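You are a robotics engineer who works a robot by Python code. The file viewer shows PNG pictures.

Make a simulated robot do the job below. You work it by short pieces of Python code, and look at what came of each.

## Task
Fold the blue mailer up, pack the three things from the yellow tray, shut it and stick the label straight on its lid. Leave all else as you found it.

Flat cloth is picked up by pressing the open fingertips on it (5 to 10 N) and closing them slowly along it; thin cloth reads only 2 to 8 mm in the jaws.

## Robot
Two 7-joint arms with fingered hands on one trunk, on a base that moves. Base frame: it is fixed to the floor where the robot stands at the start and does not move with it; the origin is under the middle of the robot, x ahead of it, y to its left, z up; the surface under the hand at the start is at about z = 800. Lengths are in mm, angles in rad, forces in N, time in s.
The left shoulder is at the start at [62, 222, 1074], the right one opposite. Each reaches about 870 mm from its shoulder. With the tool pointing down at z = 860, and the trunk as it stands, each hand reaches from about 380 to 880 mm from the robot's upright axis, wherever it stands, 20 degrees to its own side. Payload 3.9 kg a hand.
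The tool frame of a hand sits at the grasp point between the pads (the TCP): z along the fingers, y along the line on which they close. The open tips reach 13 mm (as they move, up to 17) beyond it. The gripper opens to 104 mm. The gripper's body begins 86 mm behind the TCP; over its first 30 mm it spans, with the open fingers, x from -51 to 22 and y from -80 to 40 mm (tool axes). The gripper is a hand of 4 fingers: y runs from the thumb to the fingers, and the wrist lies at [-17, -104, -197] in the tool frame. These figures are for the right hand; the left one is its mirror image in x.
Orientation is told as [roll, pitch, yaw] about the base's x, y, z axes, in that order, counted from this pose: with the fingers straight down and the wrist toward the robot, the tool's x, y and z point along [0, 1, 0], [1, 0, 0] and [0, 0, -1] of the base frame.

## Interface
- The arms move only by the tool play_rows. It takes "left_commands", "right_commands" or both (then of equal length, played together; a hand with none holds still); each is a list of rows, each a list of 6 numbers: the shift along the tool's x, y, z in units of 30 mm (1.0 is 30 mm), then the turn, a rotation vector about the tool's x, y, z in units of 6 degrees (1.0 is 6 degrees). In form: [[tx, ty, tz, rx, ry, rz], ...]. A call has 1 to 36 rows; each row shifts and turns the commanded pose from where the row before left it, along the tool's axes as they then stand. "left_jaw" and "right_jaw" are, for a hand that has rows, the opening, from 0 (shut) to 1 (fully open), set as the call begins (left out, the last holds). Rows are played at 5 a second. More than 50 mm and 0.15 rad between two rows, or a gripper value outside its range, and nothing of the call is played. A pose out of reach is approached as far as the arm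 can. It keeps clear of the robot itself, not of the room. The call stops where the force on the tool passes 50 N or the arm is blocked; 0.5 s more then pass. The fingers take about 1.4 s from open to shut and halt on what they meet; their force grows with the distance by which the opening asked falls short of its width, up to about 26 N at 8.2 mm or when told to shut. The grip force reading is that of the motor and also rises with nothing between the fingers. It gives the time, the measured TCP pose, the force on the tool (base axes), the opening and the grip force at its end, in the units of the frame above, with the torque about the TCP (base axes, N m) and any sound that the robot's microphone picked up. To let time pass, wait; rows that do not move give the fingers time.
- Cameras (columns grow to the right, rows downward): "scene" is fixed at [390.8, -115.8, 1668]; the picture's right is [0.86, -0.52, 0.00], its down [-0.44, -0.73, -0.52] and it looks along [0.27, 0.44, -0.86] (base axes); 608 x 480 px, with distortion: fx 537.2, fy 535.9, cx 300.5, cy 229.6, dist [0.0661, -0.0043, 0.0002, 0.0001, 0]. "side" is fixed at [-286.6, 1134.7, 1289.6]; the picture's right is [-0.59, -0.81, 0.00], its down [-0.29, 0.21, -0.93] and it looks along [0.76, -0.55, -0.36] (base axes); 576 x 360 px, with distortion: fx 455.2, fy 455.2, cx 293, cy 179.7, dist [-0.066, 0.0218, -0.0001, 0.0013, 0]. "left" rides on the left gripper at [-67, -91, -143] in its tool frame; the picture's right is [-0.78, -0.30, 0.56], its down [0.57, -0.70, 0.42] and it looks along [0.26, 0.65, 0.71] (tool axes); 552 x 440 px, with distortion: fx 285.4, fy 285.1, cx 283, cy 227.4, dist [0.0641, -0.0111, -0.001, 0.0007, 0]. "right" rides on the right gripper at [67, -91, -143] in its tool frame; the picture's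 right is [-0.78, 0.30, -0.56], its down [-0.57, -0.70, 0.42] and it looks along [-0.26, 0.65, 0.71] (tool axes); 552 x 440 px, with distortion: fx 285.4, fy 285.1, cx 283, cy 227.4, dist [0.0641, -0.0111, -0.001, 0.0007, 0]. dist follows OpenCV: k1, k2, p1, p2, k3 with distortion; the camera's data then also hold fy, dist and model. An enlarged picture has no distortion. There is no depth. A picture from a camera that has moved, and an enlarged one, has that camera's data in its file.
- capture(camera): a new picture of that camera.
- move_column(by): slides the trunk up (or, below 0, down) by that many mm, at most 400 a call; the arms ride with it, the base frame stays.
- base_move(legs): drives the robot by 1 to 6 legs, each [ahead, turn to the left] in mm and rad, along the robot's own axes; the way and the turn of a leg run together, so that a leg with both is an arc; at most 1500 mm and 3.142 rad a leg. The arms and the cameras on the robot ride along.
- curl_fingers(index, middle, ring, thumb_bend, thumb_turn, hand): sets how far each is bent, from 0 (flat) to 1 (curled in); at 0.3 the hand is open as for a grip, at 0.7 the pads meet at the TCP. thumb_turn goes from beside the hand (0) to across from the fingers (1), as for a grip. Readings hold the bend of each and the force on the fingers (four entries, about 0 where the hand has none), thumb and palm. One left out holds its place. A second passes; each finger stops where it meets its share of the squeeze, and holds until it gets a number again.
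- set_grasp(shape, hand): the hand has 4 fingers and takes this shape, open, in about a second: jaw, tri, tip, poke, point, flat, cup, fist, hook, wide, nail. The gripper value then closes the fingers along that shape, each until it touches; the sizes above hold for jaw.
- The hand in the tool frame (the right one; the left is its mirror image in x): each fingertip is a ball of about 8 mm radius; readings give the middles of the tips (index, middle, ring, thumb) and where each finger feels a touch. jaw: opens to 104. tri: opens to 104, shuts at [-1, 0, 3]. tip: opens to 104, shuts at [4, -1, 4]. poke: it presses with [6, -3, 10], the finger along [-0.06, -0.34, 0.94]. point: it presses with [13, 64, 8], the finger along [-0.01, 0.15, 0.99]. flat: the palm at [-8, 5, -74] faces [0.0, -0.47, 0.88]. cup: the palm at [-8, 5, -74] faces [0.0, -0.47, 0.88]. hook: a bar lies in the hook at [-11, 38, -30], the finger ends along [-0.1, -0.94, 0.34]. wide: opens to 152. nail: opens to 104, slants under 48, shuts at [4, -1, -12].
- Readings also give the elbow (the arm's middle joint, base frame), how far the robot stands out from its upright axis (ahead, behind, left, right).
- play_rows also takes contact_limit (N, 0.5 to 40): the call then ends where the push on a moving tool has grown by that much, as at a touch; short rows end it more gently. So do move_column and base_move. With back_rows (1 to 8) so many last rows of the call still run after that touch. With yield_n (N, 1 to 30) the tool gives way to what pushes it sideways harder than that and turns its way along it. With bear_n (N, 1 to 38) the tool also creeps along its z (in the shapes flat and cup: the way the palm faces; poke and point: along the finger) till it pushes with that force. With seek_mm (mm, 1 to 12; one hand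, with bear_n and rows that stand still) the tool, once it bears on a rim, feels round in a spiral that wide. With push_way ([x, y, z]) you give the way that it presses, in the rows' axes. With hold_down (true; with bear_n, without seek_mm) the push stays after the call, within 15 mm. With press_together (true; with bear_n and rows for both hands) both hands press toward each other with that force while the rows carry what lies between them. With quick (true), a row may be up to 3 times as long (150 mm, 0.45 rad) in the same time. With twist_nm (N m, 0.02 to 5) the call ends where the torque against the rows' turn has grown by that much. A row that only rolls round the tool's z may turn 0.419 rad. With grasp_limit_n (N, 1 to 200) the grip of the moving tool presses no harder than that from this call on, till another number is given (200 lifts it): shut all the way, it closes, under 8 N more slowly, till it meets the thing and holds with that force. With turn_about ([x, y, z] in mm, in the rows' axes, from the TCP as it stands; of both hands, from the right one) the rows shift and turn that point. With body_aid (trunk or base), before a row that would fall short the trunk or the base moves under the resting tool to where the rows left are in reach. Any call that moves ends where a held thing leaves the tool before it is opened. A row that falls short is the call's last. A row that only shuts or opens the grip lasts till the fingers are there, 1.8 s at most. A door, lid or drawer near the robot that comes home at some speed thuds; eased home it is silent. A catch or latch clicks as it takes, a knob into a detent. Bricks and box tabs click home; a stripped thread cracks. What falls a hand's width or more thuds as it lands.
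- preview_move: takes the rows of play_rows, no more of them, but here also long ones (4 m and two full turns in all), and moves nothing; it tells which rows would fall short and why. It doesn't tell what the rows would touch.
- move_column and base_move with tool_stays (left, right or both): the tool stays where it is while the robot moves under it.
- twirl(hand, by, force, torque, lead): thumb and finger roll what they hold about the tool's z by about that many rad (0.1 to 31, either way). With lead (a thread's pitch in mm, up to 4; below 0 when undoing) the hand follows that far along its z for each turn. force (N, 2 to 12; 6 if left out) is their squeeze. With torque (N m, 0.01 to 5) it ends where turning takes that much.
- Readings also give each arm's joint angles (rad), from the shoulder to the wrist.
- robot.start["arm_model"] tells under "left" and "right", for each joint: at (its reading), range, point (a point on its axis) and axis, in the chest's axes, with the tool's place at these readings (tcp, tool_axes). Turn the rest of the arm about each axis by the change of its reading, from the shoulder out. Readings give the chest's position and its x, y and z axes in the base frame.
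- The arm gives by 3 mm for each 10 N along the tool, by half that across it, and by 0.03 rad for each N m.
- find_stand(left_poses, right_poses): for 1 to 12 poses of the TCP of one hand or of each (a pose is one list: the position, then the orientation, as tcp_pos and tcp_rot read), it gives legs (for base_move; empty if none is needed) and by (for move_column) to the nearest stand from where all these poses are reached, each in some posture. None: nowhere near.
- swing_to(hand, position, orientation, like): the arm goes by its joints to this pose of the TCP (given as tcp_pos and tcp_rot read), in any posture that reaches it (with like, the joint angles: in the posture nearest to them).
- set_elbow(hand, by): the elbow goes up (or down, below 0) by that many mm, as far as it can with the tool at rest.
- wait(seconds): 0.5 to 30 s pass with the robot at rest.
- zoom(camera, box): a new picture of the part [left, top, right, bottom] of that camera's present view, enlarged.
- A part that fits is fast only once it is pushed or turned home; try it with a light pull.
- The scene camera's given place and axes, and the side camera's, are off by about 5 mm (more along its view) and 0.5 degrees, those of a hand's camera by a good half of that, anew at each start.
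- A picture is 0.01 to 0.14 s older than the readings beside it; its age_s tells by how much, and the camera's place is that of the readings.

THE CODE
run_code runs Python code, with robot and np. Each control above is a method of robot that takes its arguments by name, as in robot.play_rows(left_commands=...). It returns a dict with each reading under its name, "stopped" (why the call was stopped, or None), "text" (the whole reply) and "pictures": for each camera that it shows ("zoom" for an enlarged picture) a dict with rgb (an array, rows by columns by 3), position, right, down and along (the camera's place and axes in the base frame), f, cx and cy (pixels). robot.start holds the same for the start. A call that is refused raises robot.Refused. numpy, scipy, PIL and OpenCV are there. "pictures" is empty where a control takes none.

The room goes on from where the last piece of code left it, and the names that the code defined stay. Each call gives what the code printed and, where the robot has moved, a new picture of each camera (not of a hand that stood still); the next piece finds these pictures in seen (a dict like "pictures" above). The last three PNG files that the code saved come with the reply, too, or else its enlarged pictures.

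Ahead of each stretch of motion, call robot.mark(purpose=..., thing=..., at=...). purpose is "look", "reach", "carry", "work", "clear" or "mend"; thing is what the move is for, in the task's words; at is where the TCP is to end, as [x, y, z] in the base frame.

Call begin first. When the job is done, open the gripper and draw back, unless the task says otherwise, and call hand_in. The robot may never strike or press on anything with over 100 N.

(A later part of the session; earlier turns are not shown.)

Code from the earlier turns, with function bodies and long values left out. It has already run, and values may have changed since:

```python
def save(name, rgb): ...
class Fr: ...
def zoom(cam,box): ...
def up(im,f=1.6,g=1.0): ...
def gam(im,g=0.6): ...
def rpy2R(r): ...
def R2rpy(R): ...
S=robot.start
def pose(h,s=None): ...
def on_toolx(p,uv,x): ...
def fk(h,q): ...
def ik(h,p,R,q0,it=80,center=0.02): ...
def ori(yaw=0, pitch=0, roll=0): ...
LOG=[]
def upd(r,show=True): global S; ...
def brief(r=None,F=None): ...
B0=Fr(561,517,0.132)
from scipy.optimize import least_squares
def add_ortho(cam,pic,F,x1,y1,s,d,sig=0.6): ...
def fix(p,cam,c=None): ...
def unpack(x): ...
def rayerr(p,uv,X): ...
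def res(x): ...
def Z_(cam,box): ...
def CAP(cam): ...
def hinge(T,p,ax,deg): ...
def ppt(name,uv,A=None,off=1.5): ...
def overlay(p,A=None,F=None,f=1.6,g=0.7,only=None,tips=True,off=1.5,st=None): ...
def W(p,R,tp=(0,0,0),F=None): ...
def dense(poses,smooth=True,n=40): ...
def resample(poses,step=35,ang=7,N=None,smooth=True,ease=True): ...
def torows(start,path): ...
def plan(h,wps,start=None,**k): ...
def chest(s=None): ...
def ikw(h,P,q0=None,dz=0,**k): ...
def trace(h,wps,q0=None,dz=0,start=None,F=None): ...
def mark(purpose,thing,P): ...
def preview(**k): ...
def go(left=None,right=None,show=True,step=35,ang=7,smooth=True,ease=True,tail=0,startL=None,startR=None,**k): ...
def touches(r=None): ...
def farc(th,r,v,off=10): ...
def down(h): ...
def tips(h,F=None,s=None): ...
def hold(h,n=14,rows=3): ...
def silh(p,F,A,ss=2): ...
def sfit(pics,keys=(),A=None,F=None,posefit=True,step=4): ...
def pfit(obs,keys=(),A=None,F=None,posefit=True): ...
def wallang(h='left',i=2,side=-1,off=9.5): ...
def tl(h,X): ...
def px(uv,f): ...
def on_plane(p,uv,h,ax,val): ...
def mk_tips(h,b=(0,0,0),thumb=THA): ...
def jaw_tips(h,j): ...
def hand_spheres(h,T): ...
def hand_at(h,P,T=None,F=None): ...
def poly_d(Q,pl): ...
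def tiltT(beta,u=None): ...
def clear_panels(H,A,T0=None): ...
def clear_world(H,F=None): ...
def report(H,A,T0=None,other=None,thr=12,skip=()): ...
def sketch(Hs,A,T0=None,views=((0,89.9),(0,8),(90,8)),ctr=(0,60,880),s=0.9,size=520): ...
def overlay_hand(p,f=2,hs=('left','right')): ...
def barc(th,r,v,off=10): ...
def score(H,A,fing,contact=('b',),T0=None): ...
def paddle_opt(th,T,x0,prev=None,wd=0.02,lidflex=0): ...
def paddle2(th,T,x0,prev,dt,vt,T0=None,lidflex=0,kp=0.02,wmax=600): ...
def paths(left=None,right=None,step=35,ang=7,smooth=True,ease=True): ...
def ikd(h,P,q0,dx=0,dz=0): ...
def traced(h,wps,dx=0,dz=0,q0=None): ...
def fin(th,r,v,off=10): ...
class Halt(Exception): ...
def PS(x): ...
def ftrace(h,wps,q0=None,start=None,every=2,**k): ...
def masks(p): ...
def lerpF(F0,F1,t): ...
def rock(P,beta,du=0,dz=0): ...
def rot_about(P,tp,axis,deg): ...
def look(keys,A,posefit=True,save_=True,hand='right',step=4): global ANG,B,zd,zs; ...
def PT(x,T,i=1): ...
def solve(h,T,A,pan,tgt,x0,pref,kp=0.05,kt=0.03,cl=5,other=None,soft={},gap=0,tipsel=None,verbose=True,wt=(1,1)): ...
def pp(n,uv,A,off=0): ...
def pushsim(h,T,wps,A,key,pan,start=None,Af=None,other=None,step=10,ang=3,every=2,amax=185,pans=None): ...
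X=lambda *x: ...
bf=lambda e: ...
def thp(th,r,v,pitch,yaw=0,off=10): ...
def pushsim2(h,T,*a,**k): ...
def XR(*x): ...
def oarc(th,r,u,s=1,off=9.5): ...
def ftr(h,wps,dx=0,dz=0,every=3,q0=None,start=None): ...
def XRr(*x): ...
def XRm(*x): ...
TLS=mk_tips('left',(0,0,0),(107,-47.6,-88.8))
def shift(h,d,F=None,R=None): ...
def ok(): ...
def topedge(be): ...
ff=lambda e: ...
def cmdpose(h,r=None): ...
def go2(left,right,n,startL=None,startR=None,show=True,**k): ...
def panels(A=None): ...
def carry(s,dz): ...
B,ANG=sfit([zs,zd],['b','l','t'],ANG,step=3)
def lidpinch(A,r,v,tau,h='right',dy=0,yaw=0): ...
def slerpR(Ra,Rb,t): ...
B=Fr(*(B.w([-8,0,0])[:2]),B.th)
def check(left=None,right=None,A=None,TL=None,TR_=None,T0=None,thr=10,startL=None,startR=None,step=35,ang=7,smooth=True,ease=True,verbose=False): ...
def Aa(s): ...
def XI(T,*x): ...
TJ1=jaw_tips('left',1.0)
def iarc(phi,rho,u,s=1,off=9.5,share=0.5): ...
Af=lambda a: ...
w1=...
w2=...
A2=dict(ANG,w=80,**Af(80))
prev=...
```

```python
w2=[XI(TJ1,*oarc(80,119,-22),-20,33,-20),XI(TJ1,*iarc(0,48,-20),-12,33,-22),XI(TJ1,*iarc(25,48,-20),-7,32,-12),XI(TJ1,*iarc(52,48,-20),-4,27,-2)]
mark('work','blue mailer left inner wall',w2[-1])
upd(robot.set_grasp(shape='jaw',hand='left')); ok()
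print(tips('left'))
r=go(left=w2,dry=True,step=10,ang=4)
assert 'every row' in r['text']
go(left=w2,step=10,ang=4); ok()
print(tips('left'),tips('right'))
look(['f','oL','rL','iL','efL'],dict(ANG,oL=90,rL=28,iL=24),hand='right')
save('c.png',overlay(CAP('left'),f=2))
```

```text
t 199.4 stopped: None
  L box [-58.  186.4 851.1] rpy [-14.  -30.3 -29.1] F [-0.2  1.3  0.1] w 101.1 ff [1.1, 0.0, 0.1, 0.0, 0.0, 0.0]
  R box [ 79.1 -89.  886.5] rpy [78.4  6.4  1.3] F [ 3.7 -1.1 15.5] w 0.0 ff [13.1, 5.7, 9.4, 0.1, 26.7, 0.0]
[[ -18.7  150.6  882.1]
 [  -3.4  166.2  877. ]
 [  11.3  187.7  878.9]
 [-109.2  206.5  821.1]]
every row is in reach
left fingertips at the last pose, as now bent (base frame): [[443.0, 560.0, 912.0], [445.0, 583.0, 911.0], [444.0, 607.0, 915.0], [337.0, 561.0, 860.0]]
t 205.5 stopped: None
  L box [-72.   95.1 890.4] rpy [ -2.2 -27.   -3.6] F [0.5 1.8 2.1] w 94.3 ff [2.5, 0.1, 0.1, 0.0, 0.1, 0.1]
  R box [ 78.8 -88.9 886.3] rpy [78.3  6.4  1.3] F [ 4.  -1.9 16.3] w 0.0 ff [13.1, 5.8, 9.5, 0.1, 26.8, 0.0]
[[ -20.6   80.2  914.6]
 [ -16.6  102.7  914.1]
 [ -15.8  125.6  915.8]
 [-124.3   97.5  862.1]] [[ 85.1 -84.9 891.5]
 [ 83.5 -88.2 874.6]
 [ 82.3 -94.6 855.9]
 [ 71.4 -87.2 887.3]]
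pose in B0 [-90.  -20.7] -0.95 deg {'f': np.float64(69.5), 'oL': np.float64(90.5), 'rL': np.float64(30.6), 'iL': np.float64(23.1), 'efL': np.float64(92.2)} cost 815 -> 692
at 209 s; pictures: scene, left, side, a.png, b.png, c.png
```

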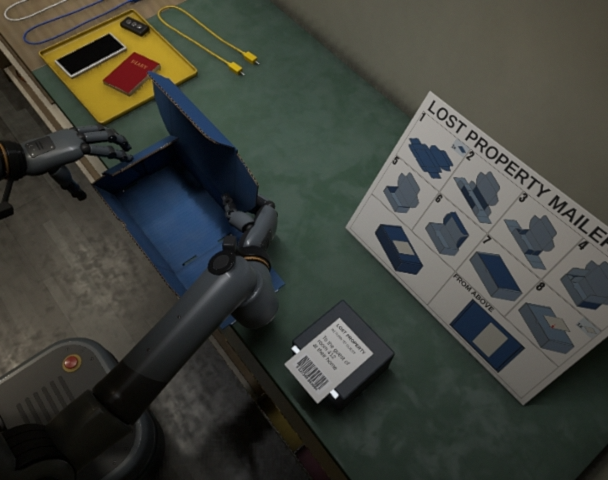

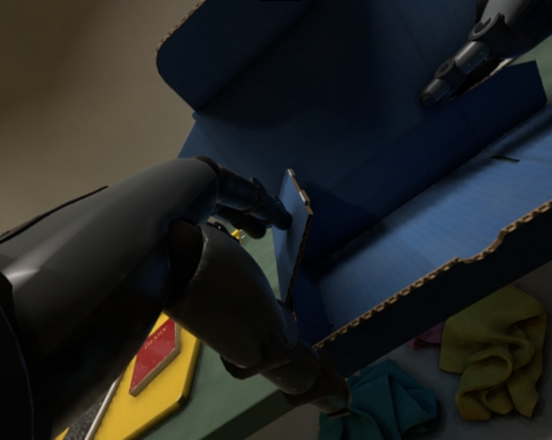

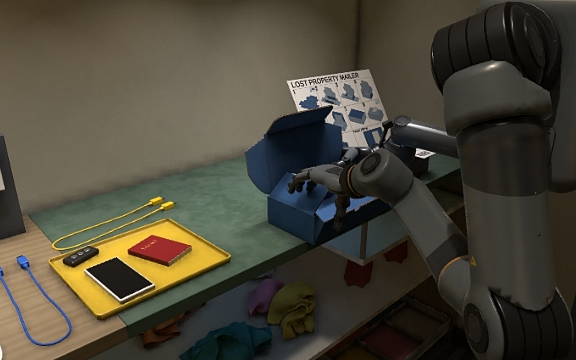

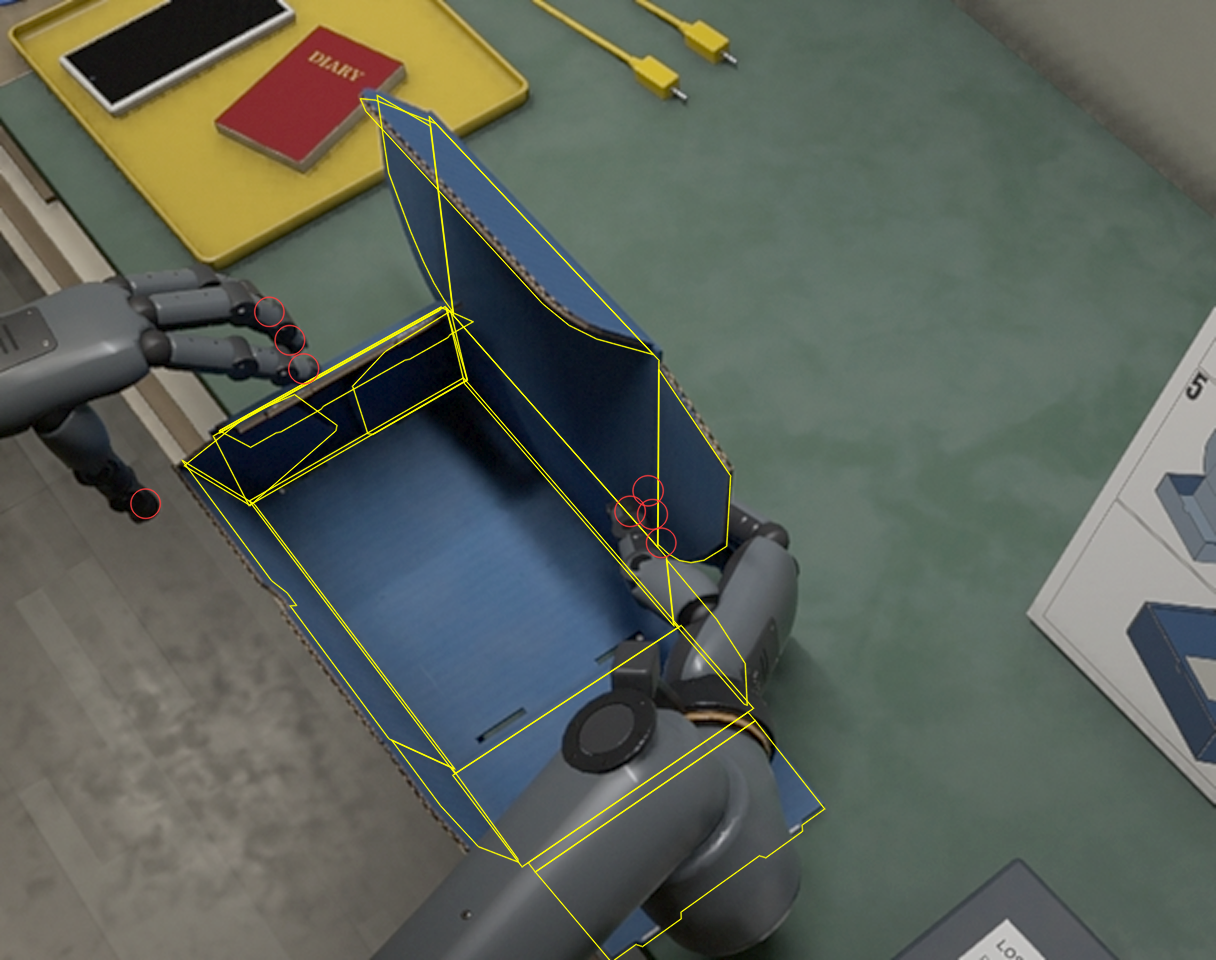

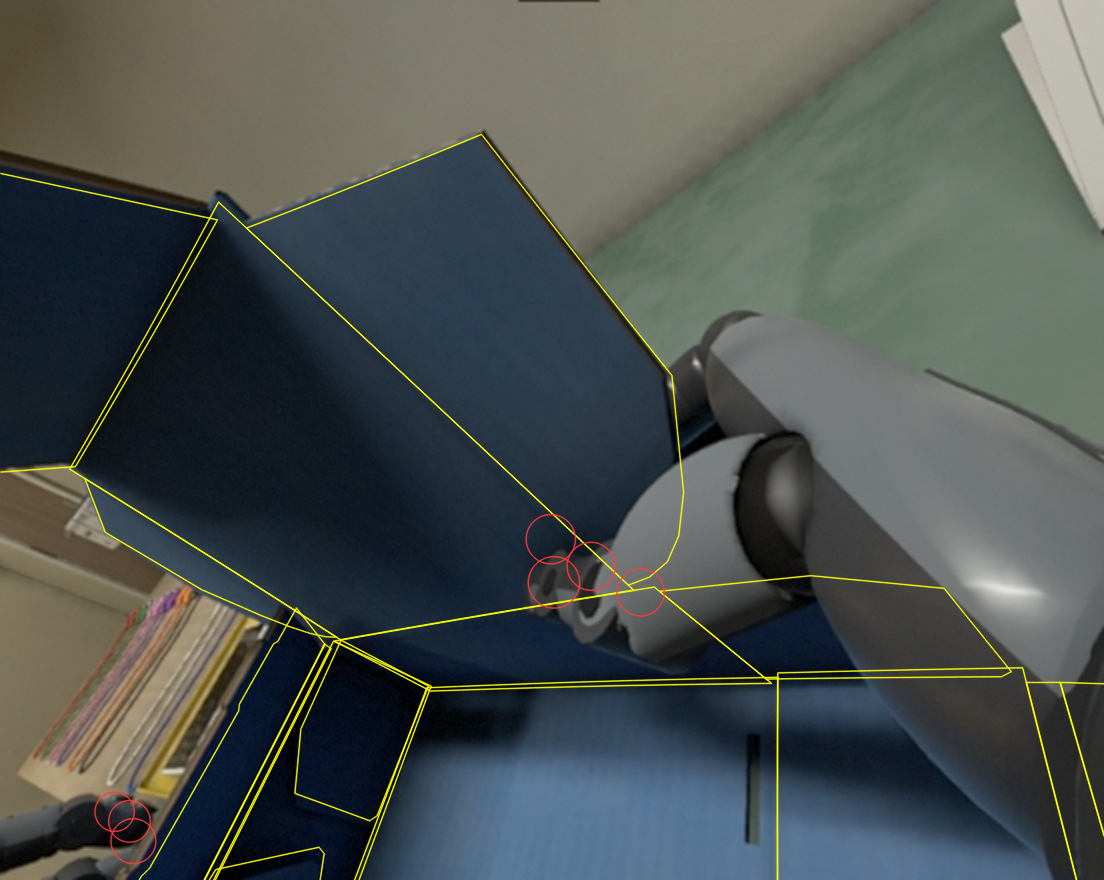

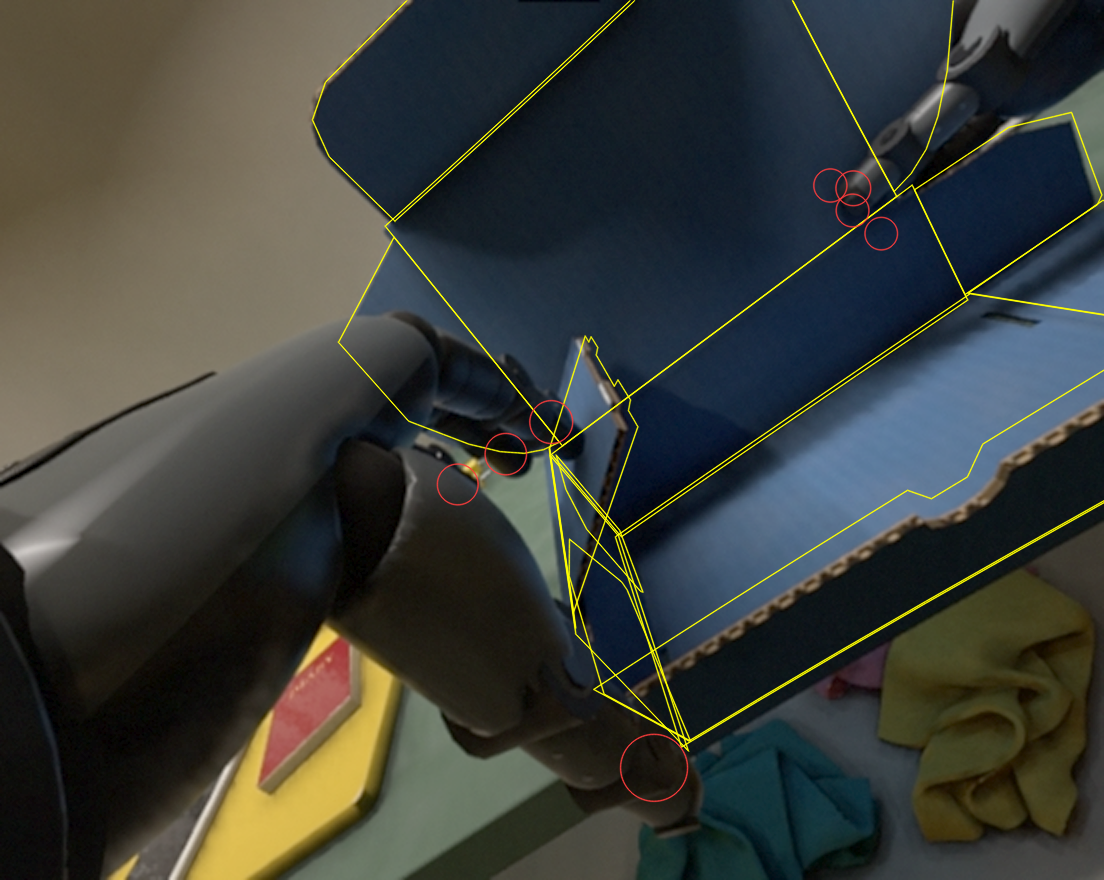

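```python
B=Fr(*B0.w([-90.2,-19.7,0])[:2],B0.th+np.radians(-0.95)); ANG.update(f=66,rL=26,iL=24,oL=90)
def two(T,pi,pt,roll=0,i=0,F=None):
    "pose with finger i at pi and the thumb in the direction of pt"
    d=np.array(pi,float)-pt; d/=np.linalg.norm(d); e=T[i]-T[3]; e=e/np.linalg.norm(e)
    x=least_squares(lambda x: ori(x[0],x[1],roll)@e-d,[np.degrees(np.arctan2(d[1],d[0])),np.degrees(np.arcsin(d[2]))]).x
    return W(pi,ori(x[0],x[1],roll),T[i],F)
from scipy.optimize import least_squares
def showP(P,T): print(np.round(np.degrees(R2rpy(B.R.T@P[1]))),np.round(B.l(P[0]+np.array(T)@P[1].T)).tolist())
TJ=jaw_tips('left',0.71)
w3=[two(TJ,iarc(55,48,-15),(-85,94,856),2),two(TJ,iarc(72,48,-15),(-85,97,849),6),two(TJ,iarc(90,48,-15),(-85,101,841),10)]
for w,ph in zip(w3,(55,72,90)):
    showP(w,TJ); print('   ',report(hand_at('left',w,TJ),dict(ANG,f=88,rL=ph/2,iL=ph/2),thr=8,other=hand_at('right',pose('right'))))
go2(w3,None,[4,3,3],dry=True)
TK=jaw_tips('left',0.85)
w4=[XI(TK,*iarc(94,48,-16),-42,12,10),XI(TK,*iarc(98,48,-17),-65,8,6),XI(TK,*iarc(102,48,-18),-86,14,1)]
for w,ph in zip(w4,(94,98,102)):
    showP(w,TK); print('   ',report(hand_at('left',w,TK),dict(ANG,f=84,rL=ph/2,iL=ph/2),thr=8,other=hand_at('right',pose('right'))))
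go(left=w3+w4,dry=True,step=20,ang=7)
```

```text
[  2. -38.  -6.] [[-15.0, 76.0, 911.0], [-13.0, 98.0, 911.0], [-13.0, 121.0, 914.0], [-85.0, 94.0, 856.0]]
    f[thT -0 th3 3] iL[idxT 0 idx3 4]
[  6. -35. -15.] [[-15.0, 67.0, 899.0], [-10.0, 88.0, 900.0], [-7.0, 110.0, 905.0], [-84.0, 97.0, 849.0]]
    f[thT -1 th3 2] efL[thT 6] iL[idxT 0 idx3 5 midT 8]
[ 10. -30. -23.] [[-15.0, 61.0, 884.0], [-8.0, 81.0, 886.0], [-3.0, 102.0, 893.0], [-84.0, 101.0, 841.0]]
    f[thT -0 th3 2] efL[thT 4 th3 6] oL[thT 6 th3 8] iL[idxT -0 midT 3 idx3 5]
every row is in reach
left fingertips at the last pose, as now bent (base frame): [[458.0, 539.0, 883.0], [469.0, 558.0, 892.0], [471.0, 581.0, 899.0], [364.0, 574.0, 833.0]]
[ 10. -12. -42.] [[-16.0, 60.0, 880.0], [-2.0, 77.0, 883.0], [12.0, 94.0, 891.0], [-85.0, 137.0, 861.0]]
    iL[idxT -0 midT 2 idx3 5 mid3 7]
[  6.  -8. -65.] [[-17.0, 59.0, 877.0], [3.0, 69.0, 878.0], [23.0, 79.0, 884.0], [-50.0, 158.0, 864.0]]
    iL[idxT 0 midT 0 ringT 5 idx3 5]
[  1. -14. -86.] [[-18.0, 59.0, 873.0], [5.0, 61.0, 873.0], [27.0, 63.0, 877.0], [-14.0, 161.0, 849.0]]
    iL[midT -1 idxT -0 ringT 3 mid3 5]
every row is in reach
left fingertips at the last pose, as now bent (base frame): [[450.0, 539.0, 869.0], [473.0, 535.0, 872.0], [496.0, 541.0, 876.0], [438.0, 648.0, 846.0]]
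at 212 s; pictures: scene, side
```

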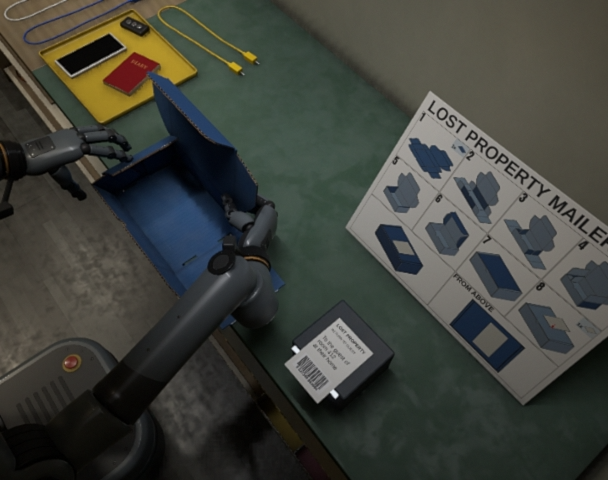

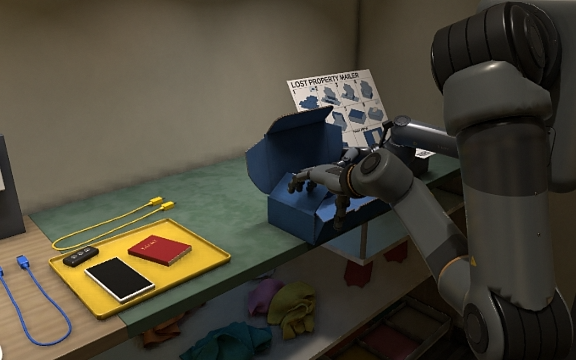

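```python
w3=[two(TJ,iarc(55,48,-16),(-86,94,856),2),two(TJ,iarc(72,48,-16),(-86,97,849),6),two(TJ,iarc(91,48,-16),(-86,100,841),10)]
mark('work','blue mailer left inner wall',w3[-1])
go2(w3,None,[4,3,4],left_jaw=0.71); ok()
print(tips('left'),tips('right'))
look(['f','oL','rL','iL'],dict(ANG,f=86,oL=90,rL=45,iL=42),hand='right',posefit=False)
save('c.png',overlay(CAP('left'),f=2))
```

```text
t 214.4 stopped: None
  L box [-50.8  85.5 865.3] rpy [ 10.4 -29.9 -22.2] F [-1.6  1.1  5.7] w 45.0 ff [0.5, 4.6, 0.1, 0.0, 0.4, 0.1]
  R box [ 78.5 -88.2 886.2] rpy [78.3  6.5  1.2] F [ 4.  -1.7 16.1] w 0.0 ff [13.7, 6.6, 7.0, 0.0, 26.1, 0.0]
[[-26.4  66.5 875.8]
 [-22.3  85.7 879.1]
 [-21.1 107.7 882.6]
 [-73.6  95.7 846.6]] [[ 84.9 -84.2 891.3]
 [ 83.2 -87.5 874.5]
 [ 81.6 -94.6 855.6]
 [ 71.2 -86.5 887.3]]
pose in B0 [-90.2 -19.7] -0.95 deg {'f': np.float64(86.8), 'oL': np.float64(89.0), 'rL': np.float64(44.0), 'iL': np.float64(44.9)} cost 1470 -> 1444
at 214 s; pictures: scene, left, side, a.png, b.png, c.png
```

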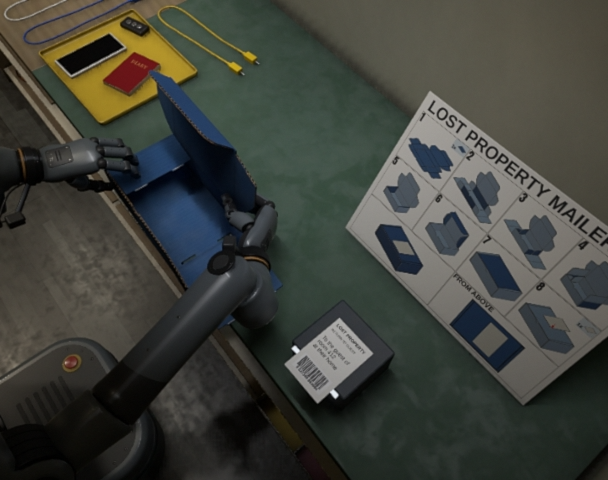

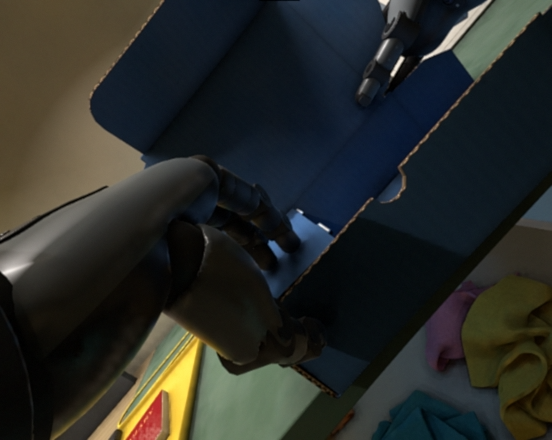

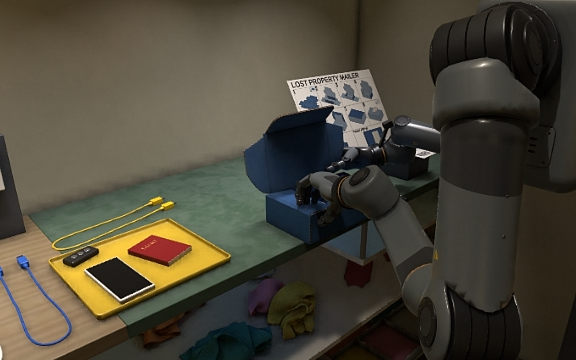

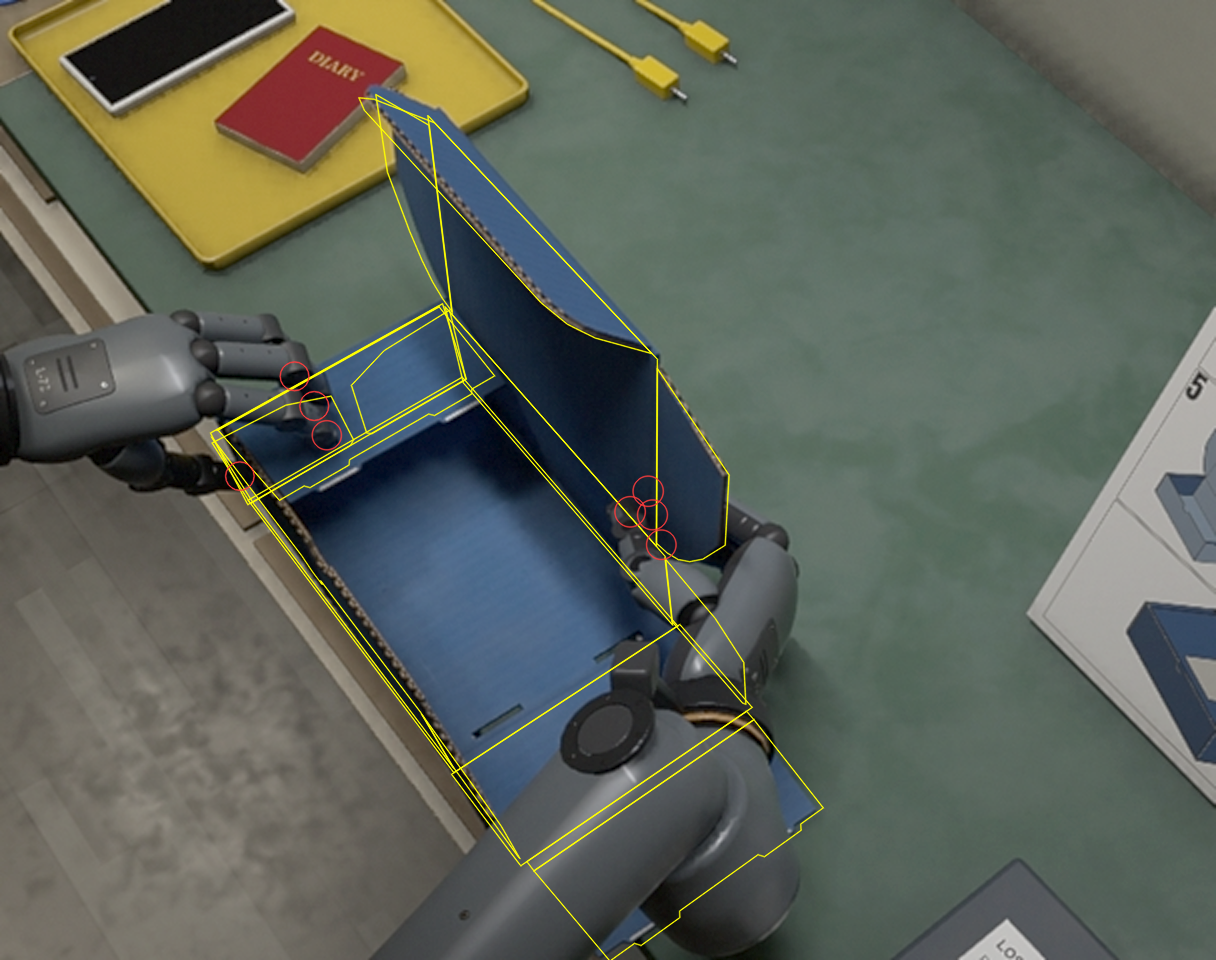

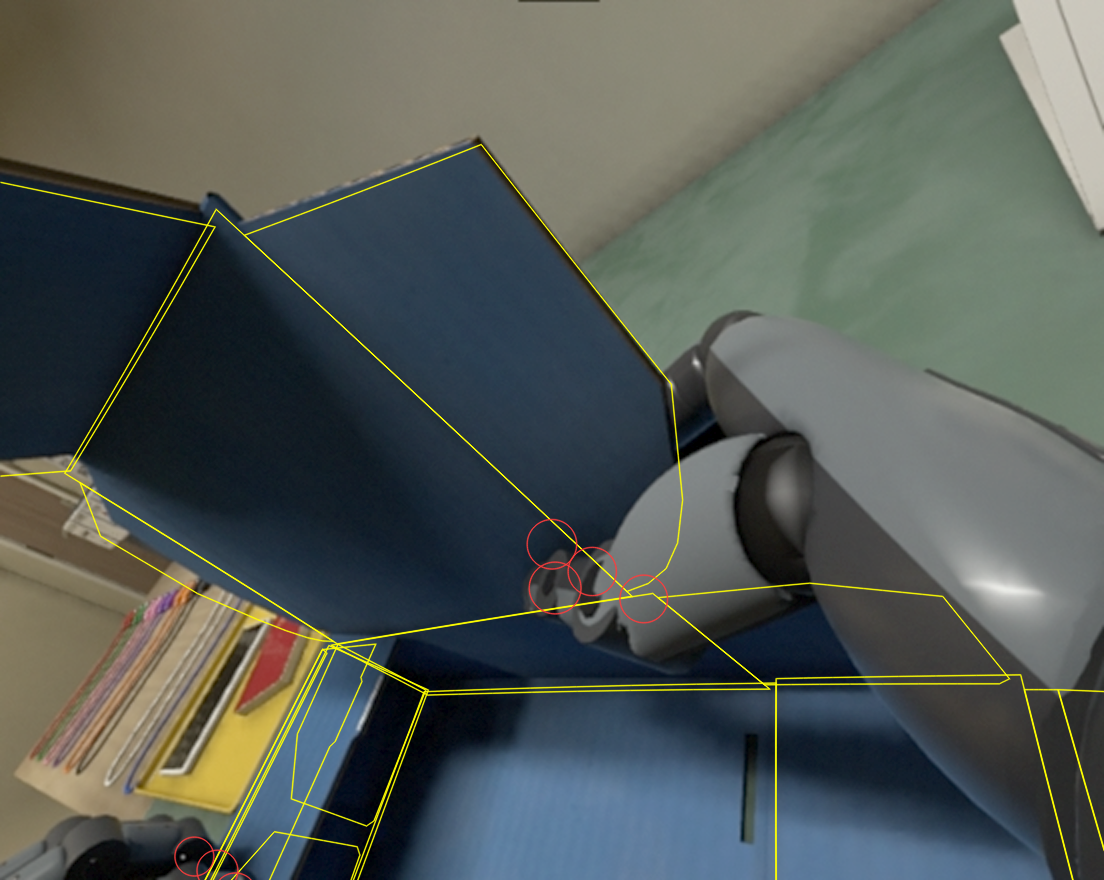

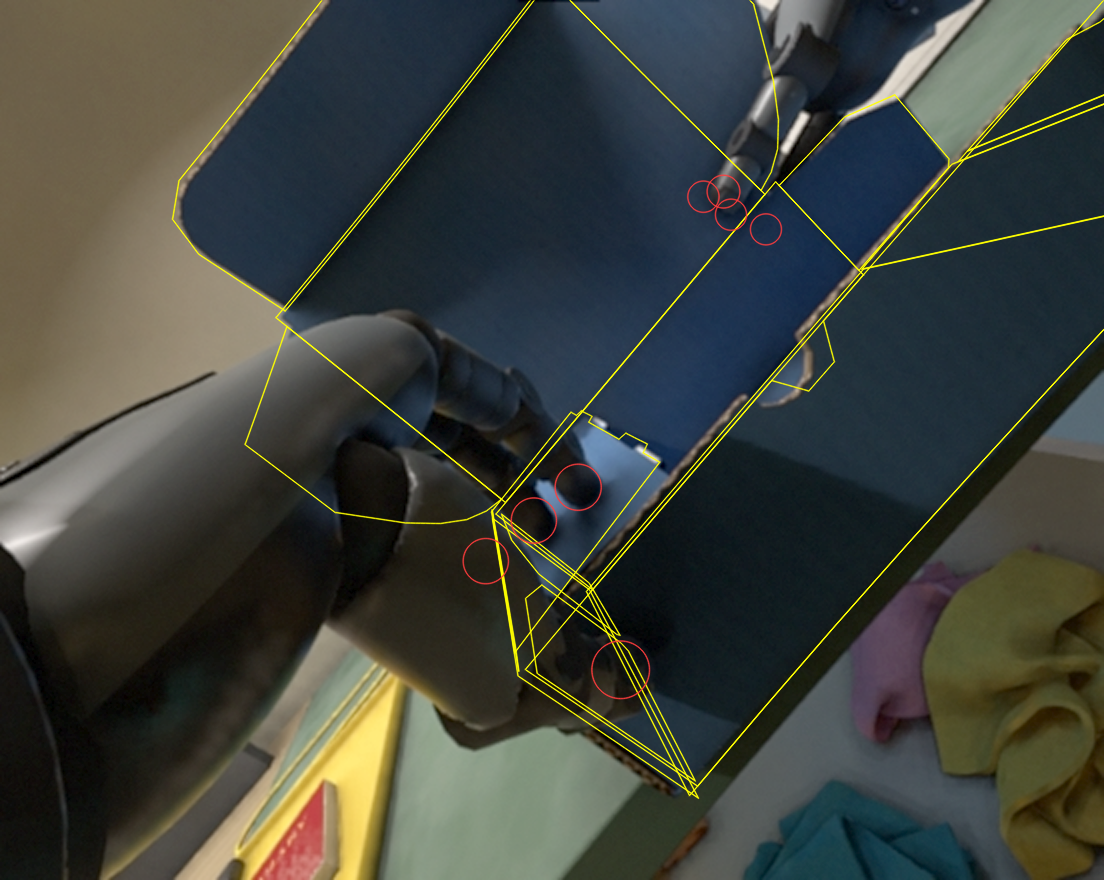

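```python
print(S['text'][:1500])
upd(robot.wait(seconds=0.5)); print(tips('left'),S['left_bend'],S['left_finger_force'])
look(['f','b','l','oL','rL','iL'],dict(ANG,f=91,oL=90,rL=55,iL=50),hand='right')
save('c.png',overlay(CAP('left'),f=2))
```

```text
time_s: 214.4
left_tcp_pos: [413.1, 561.6, 865.3]
left_tcp_rot: [0.182, -0.521, -0.256]
left_wrist_force: [-1.7, 0.9, 5.7]
left_moment: [-0.03, -0.16, 0.03]
left_grip_width: 45.0
left_finger_force: 1.4
left_shape: jaw
left_bend: [0.52, 0.54, 0.57, 0.52, 1.0]
left_finger forces: [0.5, 4.6, 0.1, 0.0, 0.4, 0.1]
left_fingertips: [[-9.3, 31.0, 4.1], [10.6, 29.6, 3.1], [32.3, 25.1, 0.3], [0.1, -31.0, 3.8]]
left_touch: [[-10.1, 26.4, 9.3], [6.4, 28.8, 11.9], -, [1.8, -23.6, 7.2]]
left_joint angles: [-0.316, 0.428, -0.737, 2.087, -0.763, -0.625, 0.801]
left_elbow: [-75.6, 748.9, 967.3]
right_tcp_pos: [564.1, 406.4, 886.2]
right_tcp_rot: [1.366, 0.113, 0.153]
right_wrist_force: [4.2, -1.2, 16.1]
right_still pressing with: 16
right_moment: [0.1, -0.17, -0.02]
right_grip_width: 0.0
right_finger_force: 26.4
right_shape: jaw
right_bend: [0.71, 0.71, 0.71, 0.7, 1.0]
right_finger forces: [13.7, 6.6, 7.0, 0.0, 26.1, 0.0]
right_fingertips: [[6.5, 5.8, 2.6], [-10.7, 6.0, 2.9], [-30.8, 6.4, -0.2], [0.6, -7.4, 1.8]]
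right_touch: [[6.0, 0.8, 4.0], [-11.2, -0.3, 3.9], [-31.1, 2.3, 0.0], [-0.5, -1.3, 1.8]]
right_joint angles: [0.148, 0.431, -0.176, 1.597, 1.6, -0.803, 0.333]
right_elbow: [154.7, 114.9, 974.3]
left joints allow a turn about the tool's z of: [5.061, -0.698]
trunk travel left (down, up): [-684.0, 256.0]
robot x, y, heading: [-36.3, 429.3, 0.133]
stands out: [636.0, 242.0, 397.0, 406.0]
chest position: [-33.0, 430.7, 1231.6]
chest axes: [[0.9915, 0.13, 0.0019], [-0.13, 0.9915, -0.0003]
t 214.9 stopped: None
  L box [-50.9  85.3 865.4] rpy [ 10.4 -30.  -22.4] F [-1.   1.9  5. ] w 45.0 ff [0.2, 4.6, 0.0, 0.0, 0.0, 0.0]
  R box [ 78.4 -88.2 886.2] rpy [78.3  6.5  1.2] F [ 4.6 -1.6 15.6] w 0.0 ff [13.9, 6.8, 7.0, 0.0, 25.9, 0.0]
[[-26.6  66.2 875.9]
 [-22.7  85.9 879.3]
 [-21.2 107.5 882.7]
 [-73.7  95.5 846.7]] [0.52, 0.54, 0.57, 0.52, 1.0] 0.1
pose in B0 [-87.5 -18.6] -2.85 deg {'f': np.float64(92.6), 'b': np.float64(87.4), 'l': np.float64(-4.4), 'oL': np.float64(89.3), 'rL': np.float64(56.2), 'iL': np.float64(52.5)} cost 1508 -> 747
at 215 s; pictures: scene, side, a.png, b.png, c.png
```

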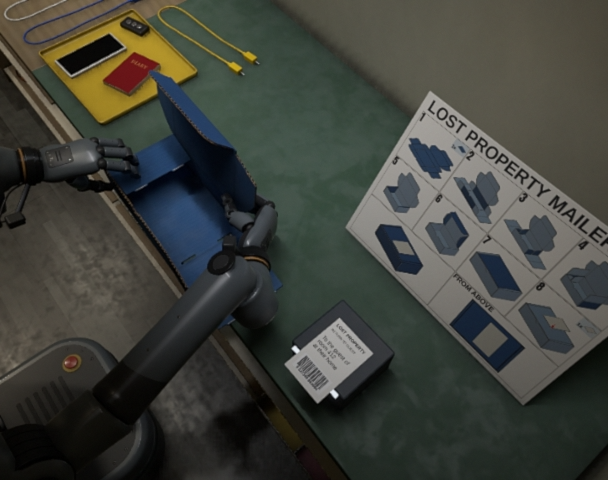

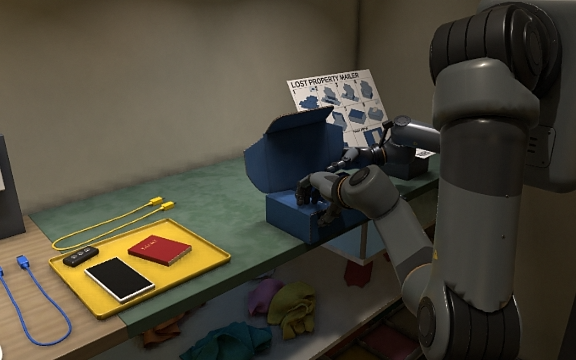

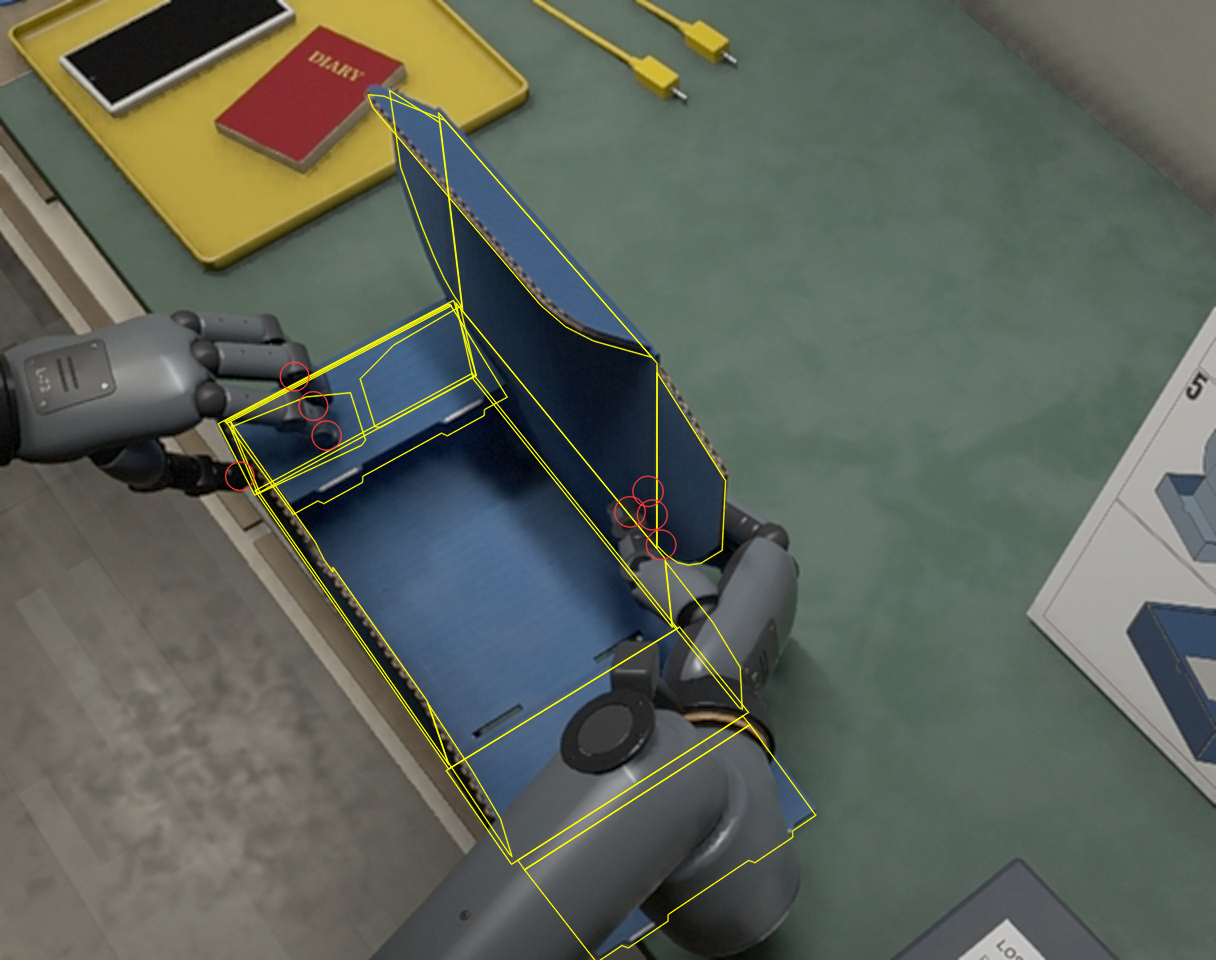

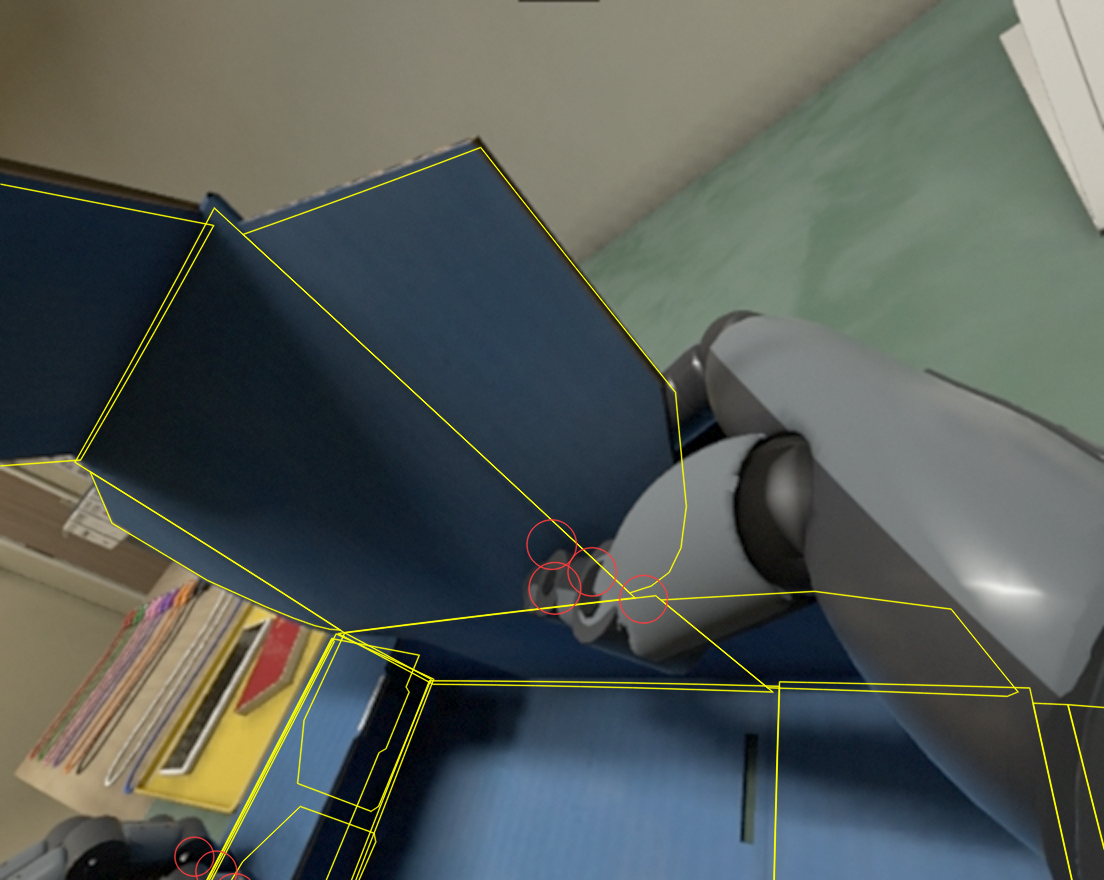

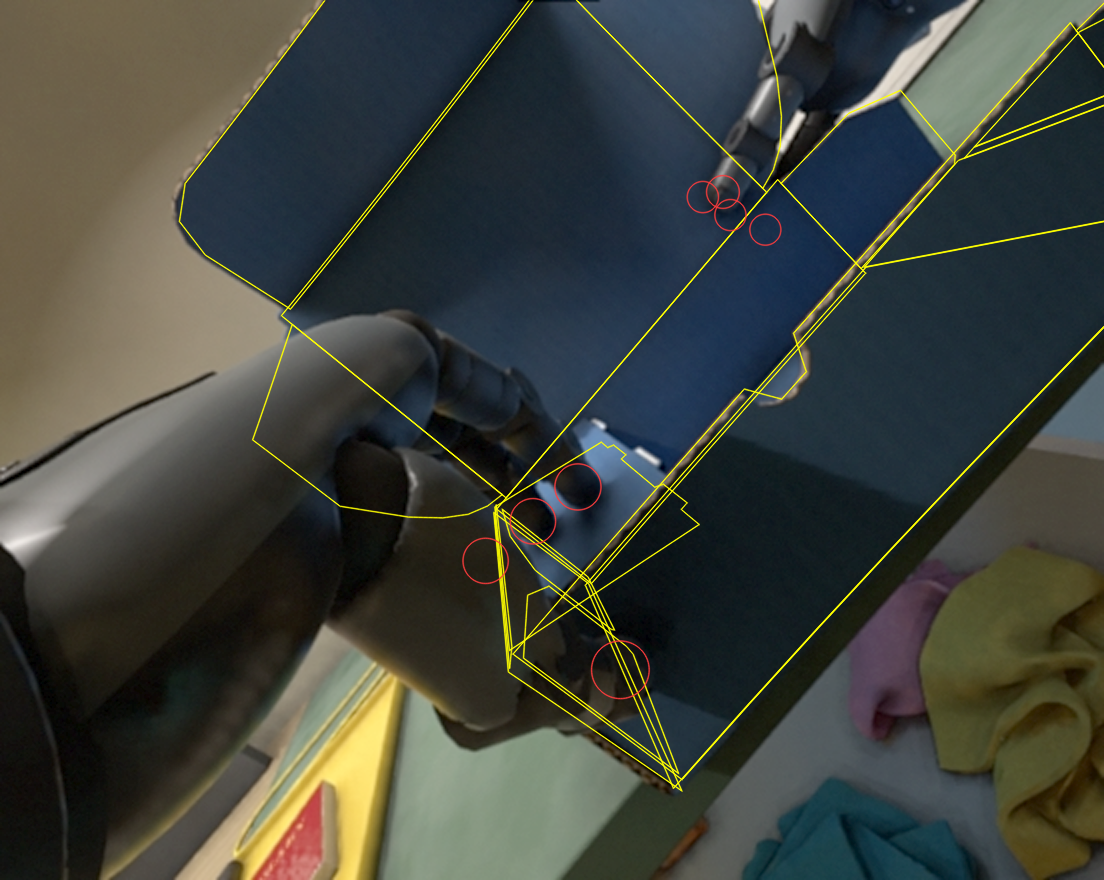

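```python
B=Fr(*B0.w([-87.5,-18.6,0])[:2],B0.th+np.radians(-2.7)); ANG.update(f=88,oL=89.5,rL=48,iL=52)
Tn=np.array(S['left_fingertips']); T2=Tn.copy(); T2[3]=[0,-60,1.5]
ti=tips('left')[0]; print(tips('left'))
w4=[XI(T2,ti[0],ti[1]-0.5,874.3,-30,20,14),XI(T2,ti[0],ti[1]-1,873.5,-48,13,12),XI(T2,ti[0],ti[1]-1.5,872.5,-68,12,8),XI(T2,ti[0],ti[1]-2,871.5,-87,15,2)]
for w in w4: showP(w,T2)
check(left=w4,A=dict(ANG,f=82,rL=50,iL=54),TL=T2,thr=7,step=12,ang=6)
r=go(left=w4,dry=True,step=12,ang=6)
```

```text
[[-31.3  64.1 875.9]
 [-28.   83.9 879.3]
 [-27.1 105.6 882.7]
 [-79.2  92.  846.7]]
[ 14. -20. -30.] [[-31.0, 64.0, 874.0], [-25.0, 82.0, 879.0], [-20.0, 103.0, 885.0], [-103.0, 114.0, 848.0]]
[ 12. -13. -48.] [[-31.0, 63.0, 874.0], [-19.0, 78.0, 878.0], [-7.0, 96.0, 884.0], [-85.0, 135.0, 857.0]]
[  8. -12. -68.] [[-31.0, 63.0, 872.0], [-14.0, 72.0, 876.0], [3.0, 85.0, 881.0], [-57.0, 149.0, 857.0]]
[  2. -15. -87.] [[-31.0, 62.0, 872.0], [-11.0, 65.0, 873.0], [10.0, 71.0, 875.0], [-27.0, 151.0, 851.0]]
0 L: rL[ringT 1 ring3 6] iL[ringT 1 midT 2 idxT 3 ring3 6] | R: 
1 L: rL[ringT 3] iL[idxT 2 midT 2 ringT 2] | R: 
2 L: rL[ringT 4] iL[idxT 2 midT 2 ringT 3 idx3 7] | R: 
3 L: rL[ringT 5] iL[idxT 2 midT 3 ringT 4 idx3 7] | R: 
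4 L: f[th2 6 th3 7] rL[ringT 6] iL[idxT 1 midT 2 ringT 4 idx3 7] | R: 
5 L: rL[ringT 7] iL[idxT 1 midT 2 ringT 4 idx3 6] | R: 
6 L: iL[idxT 1 midT 2 ringT 3 idx3 6] | R: 
7 L: iL[idxT 0 midT 2 ringT 3 idx3 6] | R: 
8 L: iL[idxT 0 midT 1 ringT 3 idx3 5] | R: 
9 L: iL[idxT 0 midT 1 ringT 3 idx3 5] | R: 
10 L: iL[idxT 0 midT 1 ringT 2 idx3 5] | R: 
11 L: iL[idxT -0 midT 0 ringT 1 idx3 5] | R: 
12 L: iL[idxT -1 midT -0 ringT 1 idx3 5] | R: 
13 L: iL[idxT -1 midT -0 ringT 0 idx3 4] | R: 
14 rows
every row is in reach
left fingertips at the last pose, as now bent (base frame): [[439.0, 543.0, 869.0], [460.0, 547.0, 870.0], [480.0, 556.0, 872.0], [440.0, 604.0, 854.0]]
at 215 s; pictures: scene, side
```

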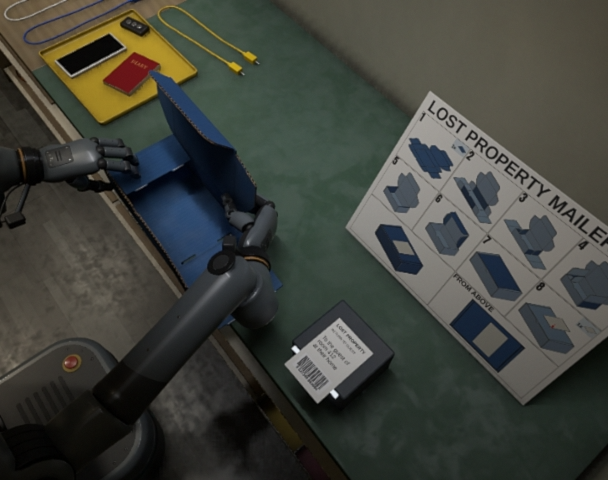

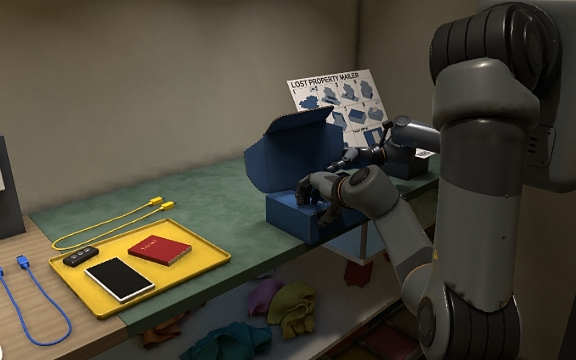

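```python
mark('work','blue mailer left inner wall',w4[-1])
upd(robot.curl_fingers(thumb_bend=0.3,hand='left')); ok()
T2=np.array(S['left_fingertips']); print(T2, S['left_bend']); ti=tips('left')[0]; print(tips('left'))
assert abs(T2[0,1]-31)<6 and T2[3,1]<-52
w4=[XI(T2,ti[0],ti[1]-0.5,873.5,-30,20,16),XI(T2,ti[0],ti[1]-1,872.5,-48,13,15),XI(T2,ti[0],ti[1]-1.5,871.5,-68,12,11),XI(T2,ti[0],ti[1]-2,871,-91,15,4)]
go(left=w4,step=12,ang=6,startL=cmdpose('left')); ok()
print(tips('left'),tips('right'))
look(['f','b','l'],dict(ANG,f=83,oL=89,rL=50,iL=56),hand='right')
save('c.png',overlay(CAP('left'),f=2))
```

```text
t 215.9 stopped: None
  L box [-56.1  82.5 865.3] rpy [ 10.4 -30.  -20.6] F [-1.3  2.   4.1] w 76.0 ff [0.3, 4.5, 0.0, 0.0, 0.0, 0.0]
  R box [ 78.4 -87.  886.2] rpy [78.3  6.5  3. ] F [ 3.8 -1.3 15.7] w 0.0 ff [14.0, 6.9, 7.0, 0.0, 25.9, 0.0]
[[ -9.3  31.    4.1]
 [ 10.9  29.3   2.9]
 [ 32.3  25.1   0.3]
 [  3.8 -59.1   1.3]] [0.52, 0.54, 0.57, 0.3, 1.0]
[[ -31.3   64.1  875.8]
 [ -28.    83.9  879.2]
 [ -27.1  105.6  882.6]
 [-102.3  104.1  835.3]]
t 219.2 stopped: None
  L box [-20.7  93.3 867.8] rpy [  3.6 -15.1 -91. ] F [0.3 0.2 2.1] w 76.5 ff [0.0, 2.0, 0.0, 0.1, 0.0, 0.0]
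  R box [ 78.2 -86.7 887.5] rpy [78.3  6.5  3. ] F [ 3.8 -2.  16.5] w 0.0 ff [13.5, 6.9, 6.5, 0.0, 25.8, 0.1]
[[-30.3  62.3 871.4]
 [ -9.5  63.6 872.6]
 [ 11.1  68.9 876. ]
 [-15.9 150.  851.4]] [[ 84.4 -82.5 892.6]
 [ 82.9 -85.8 875.8]
 [ 81.5 -93.  856.9]
 [ 70.8 -85.2 888.6]]
pose in B0 [-86.9 -17.8] -2.78 deg {'f': np.float64(84.5), 'b': np.float64(87.6), 'l': np.float64(-4.2)} cost 351 -> 274
at 219 s; pictures: scene, left, side, a.png, b.png, c.png
```

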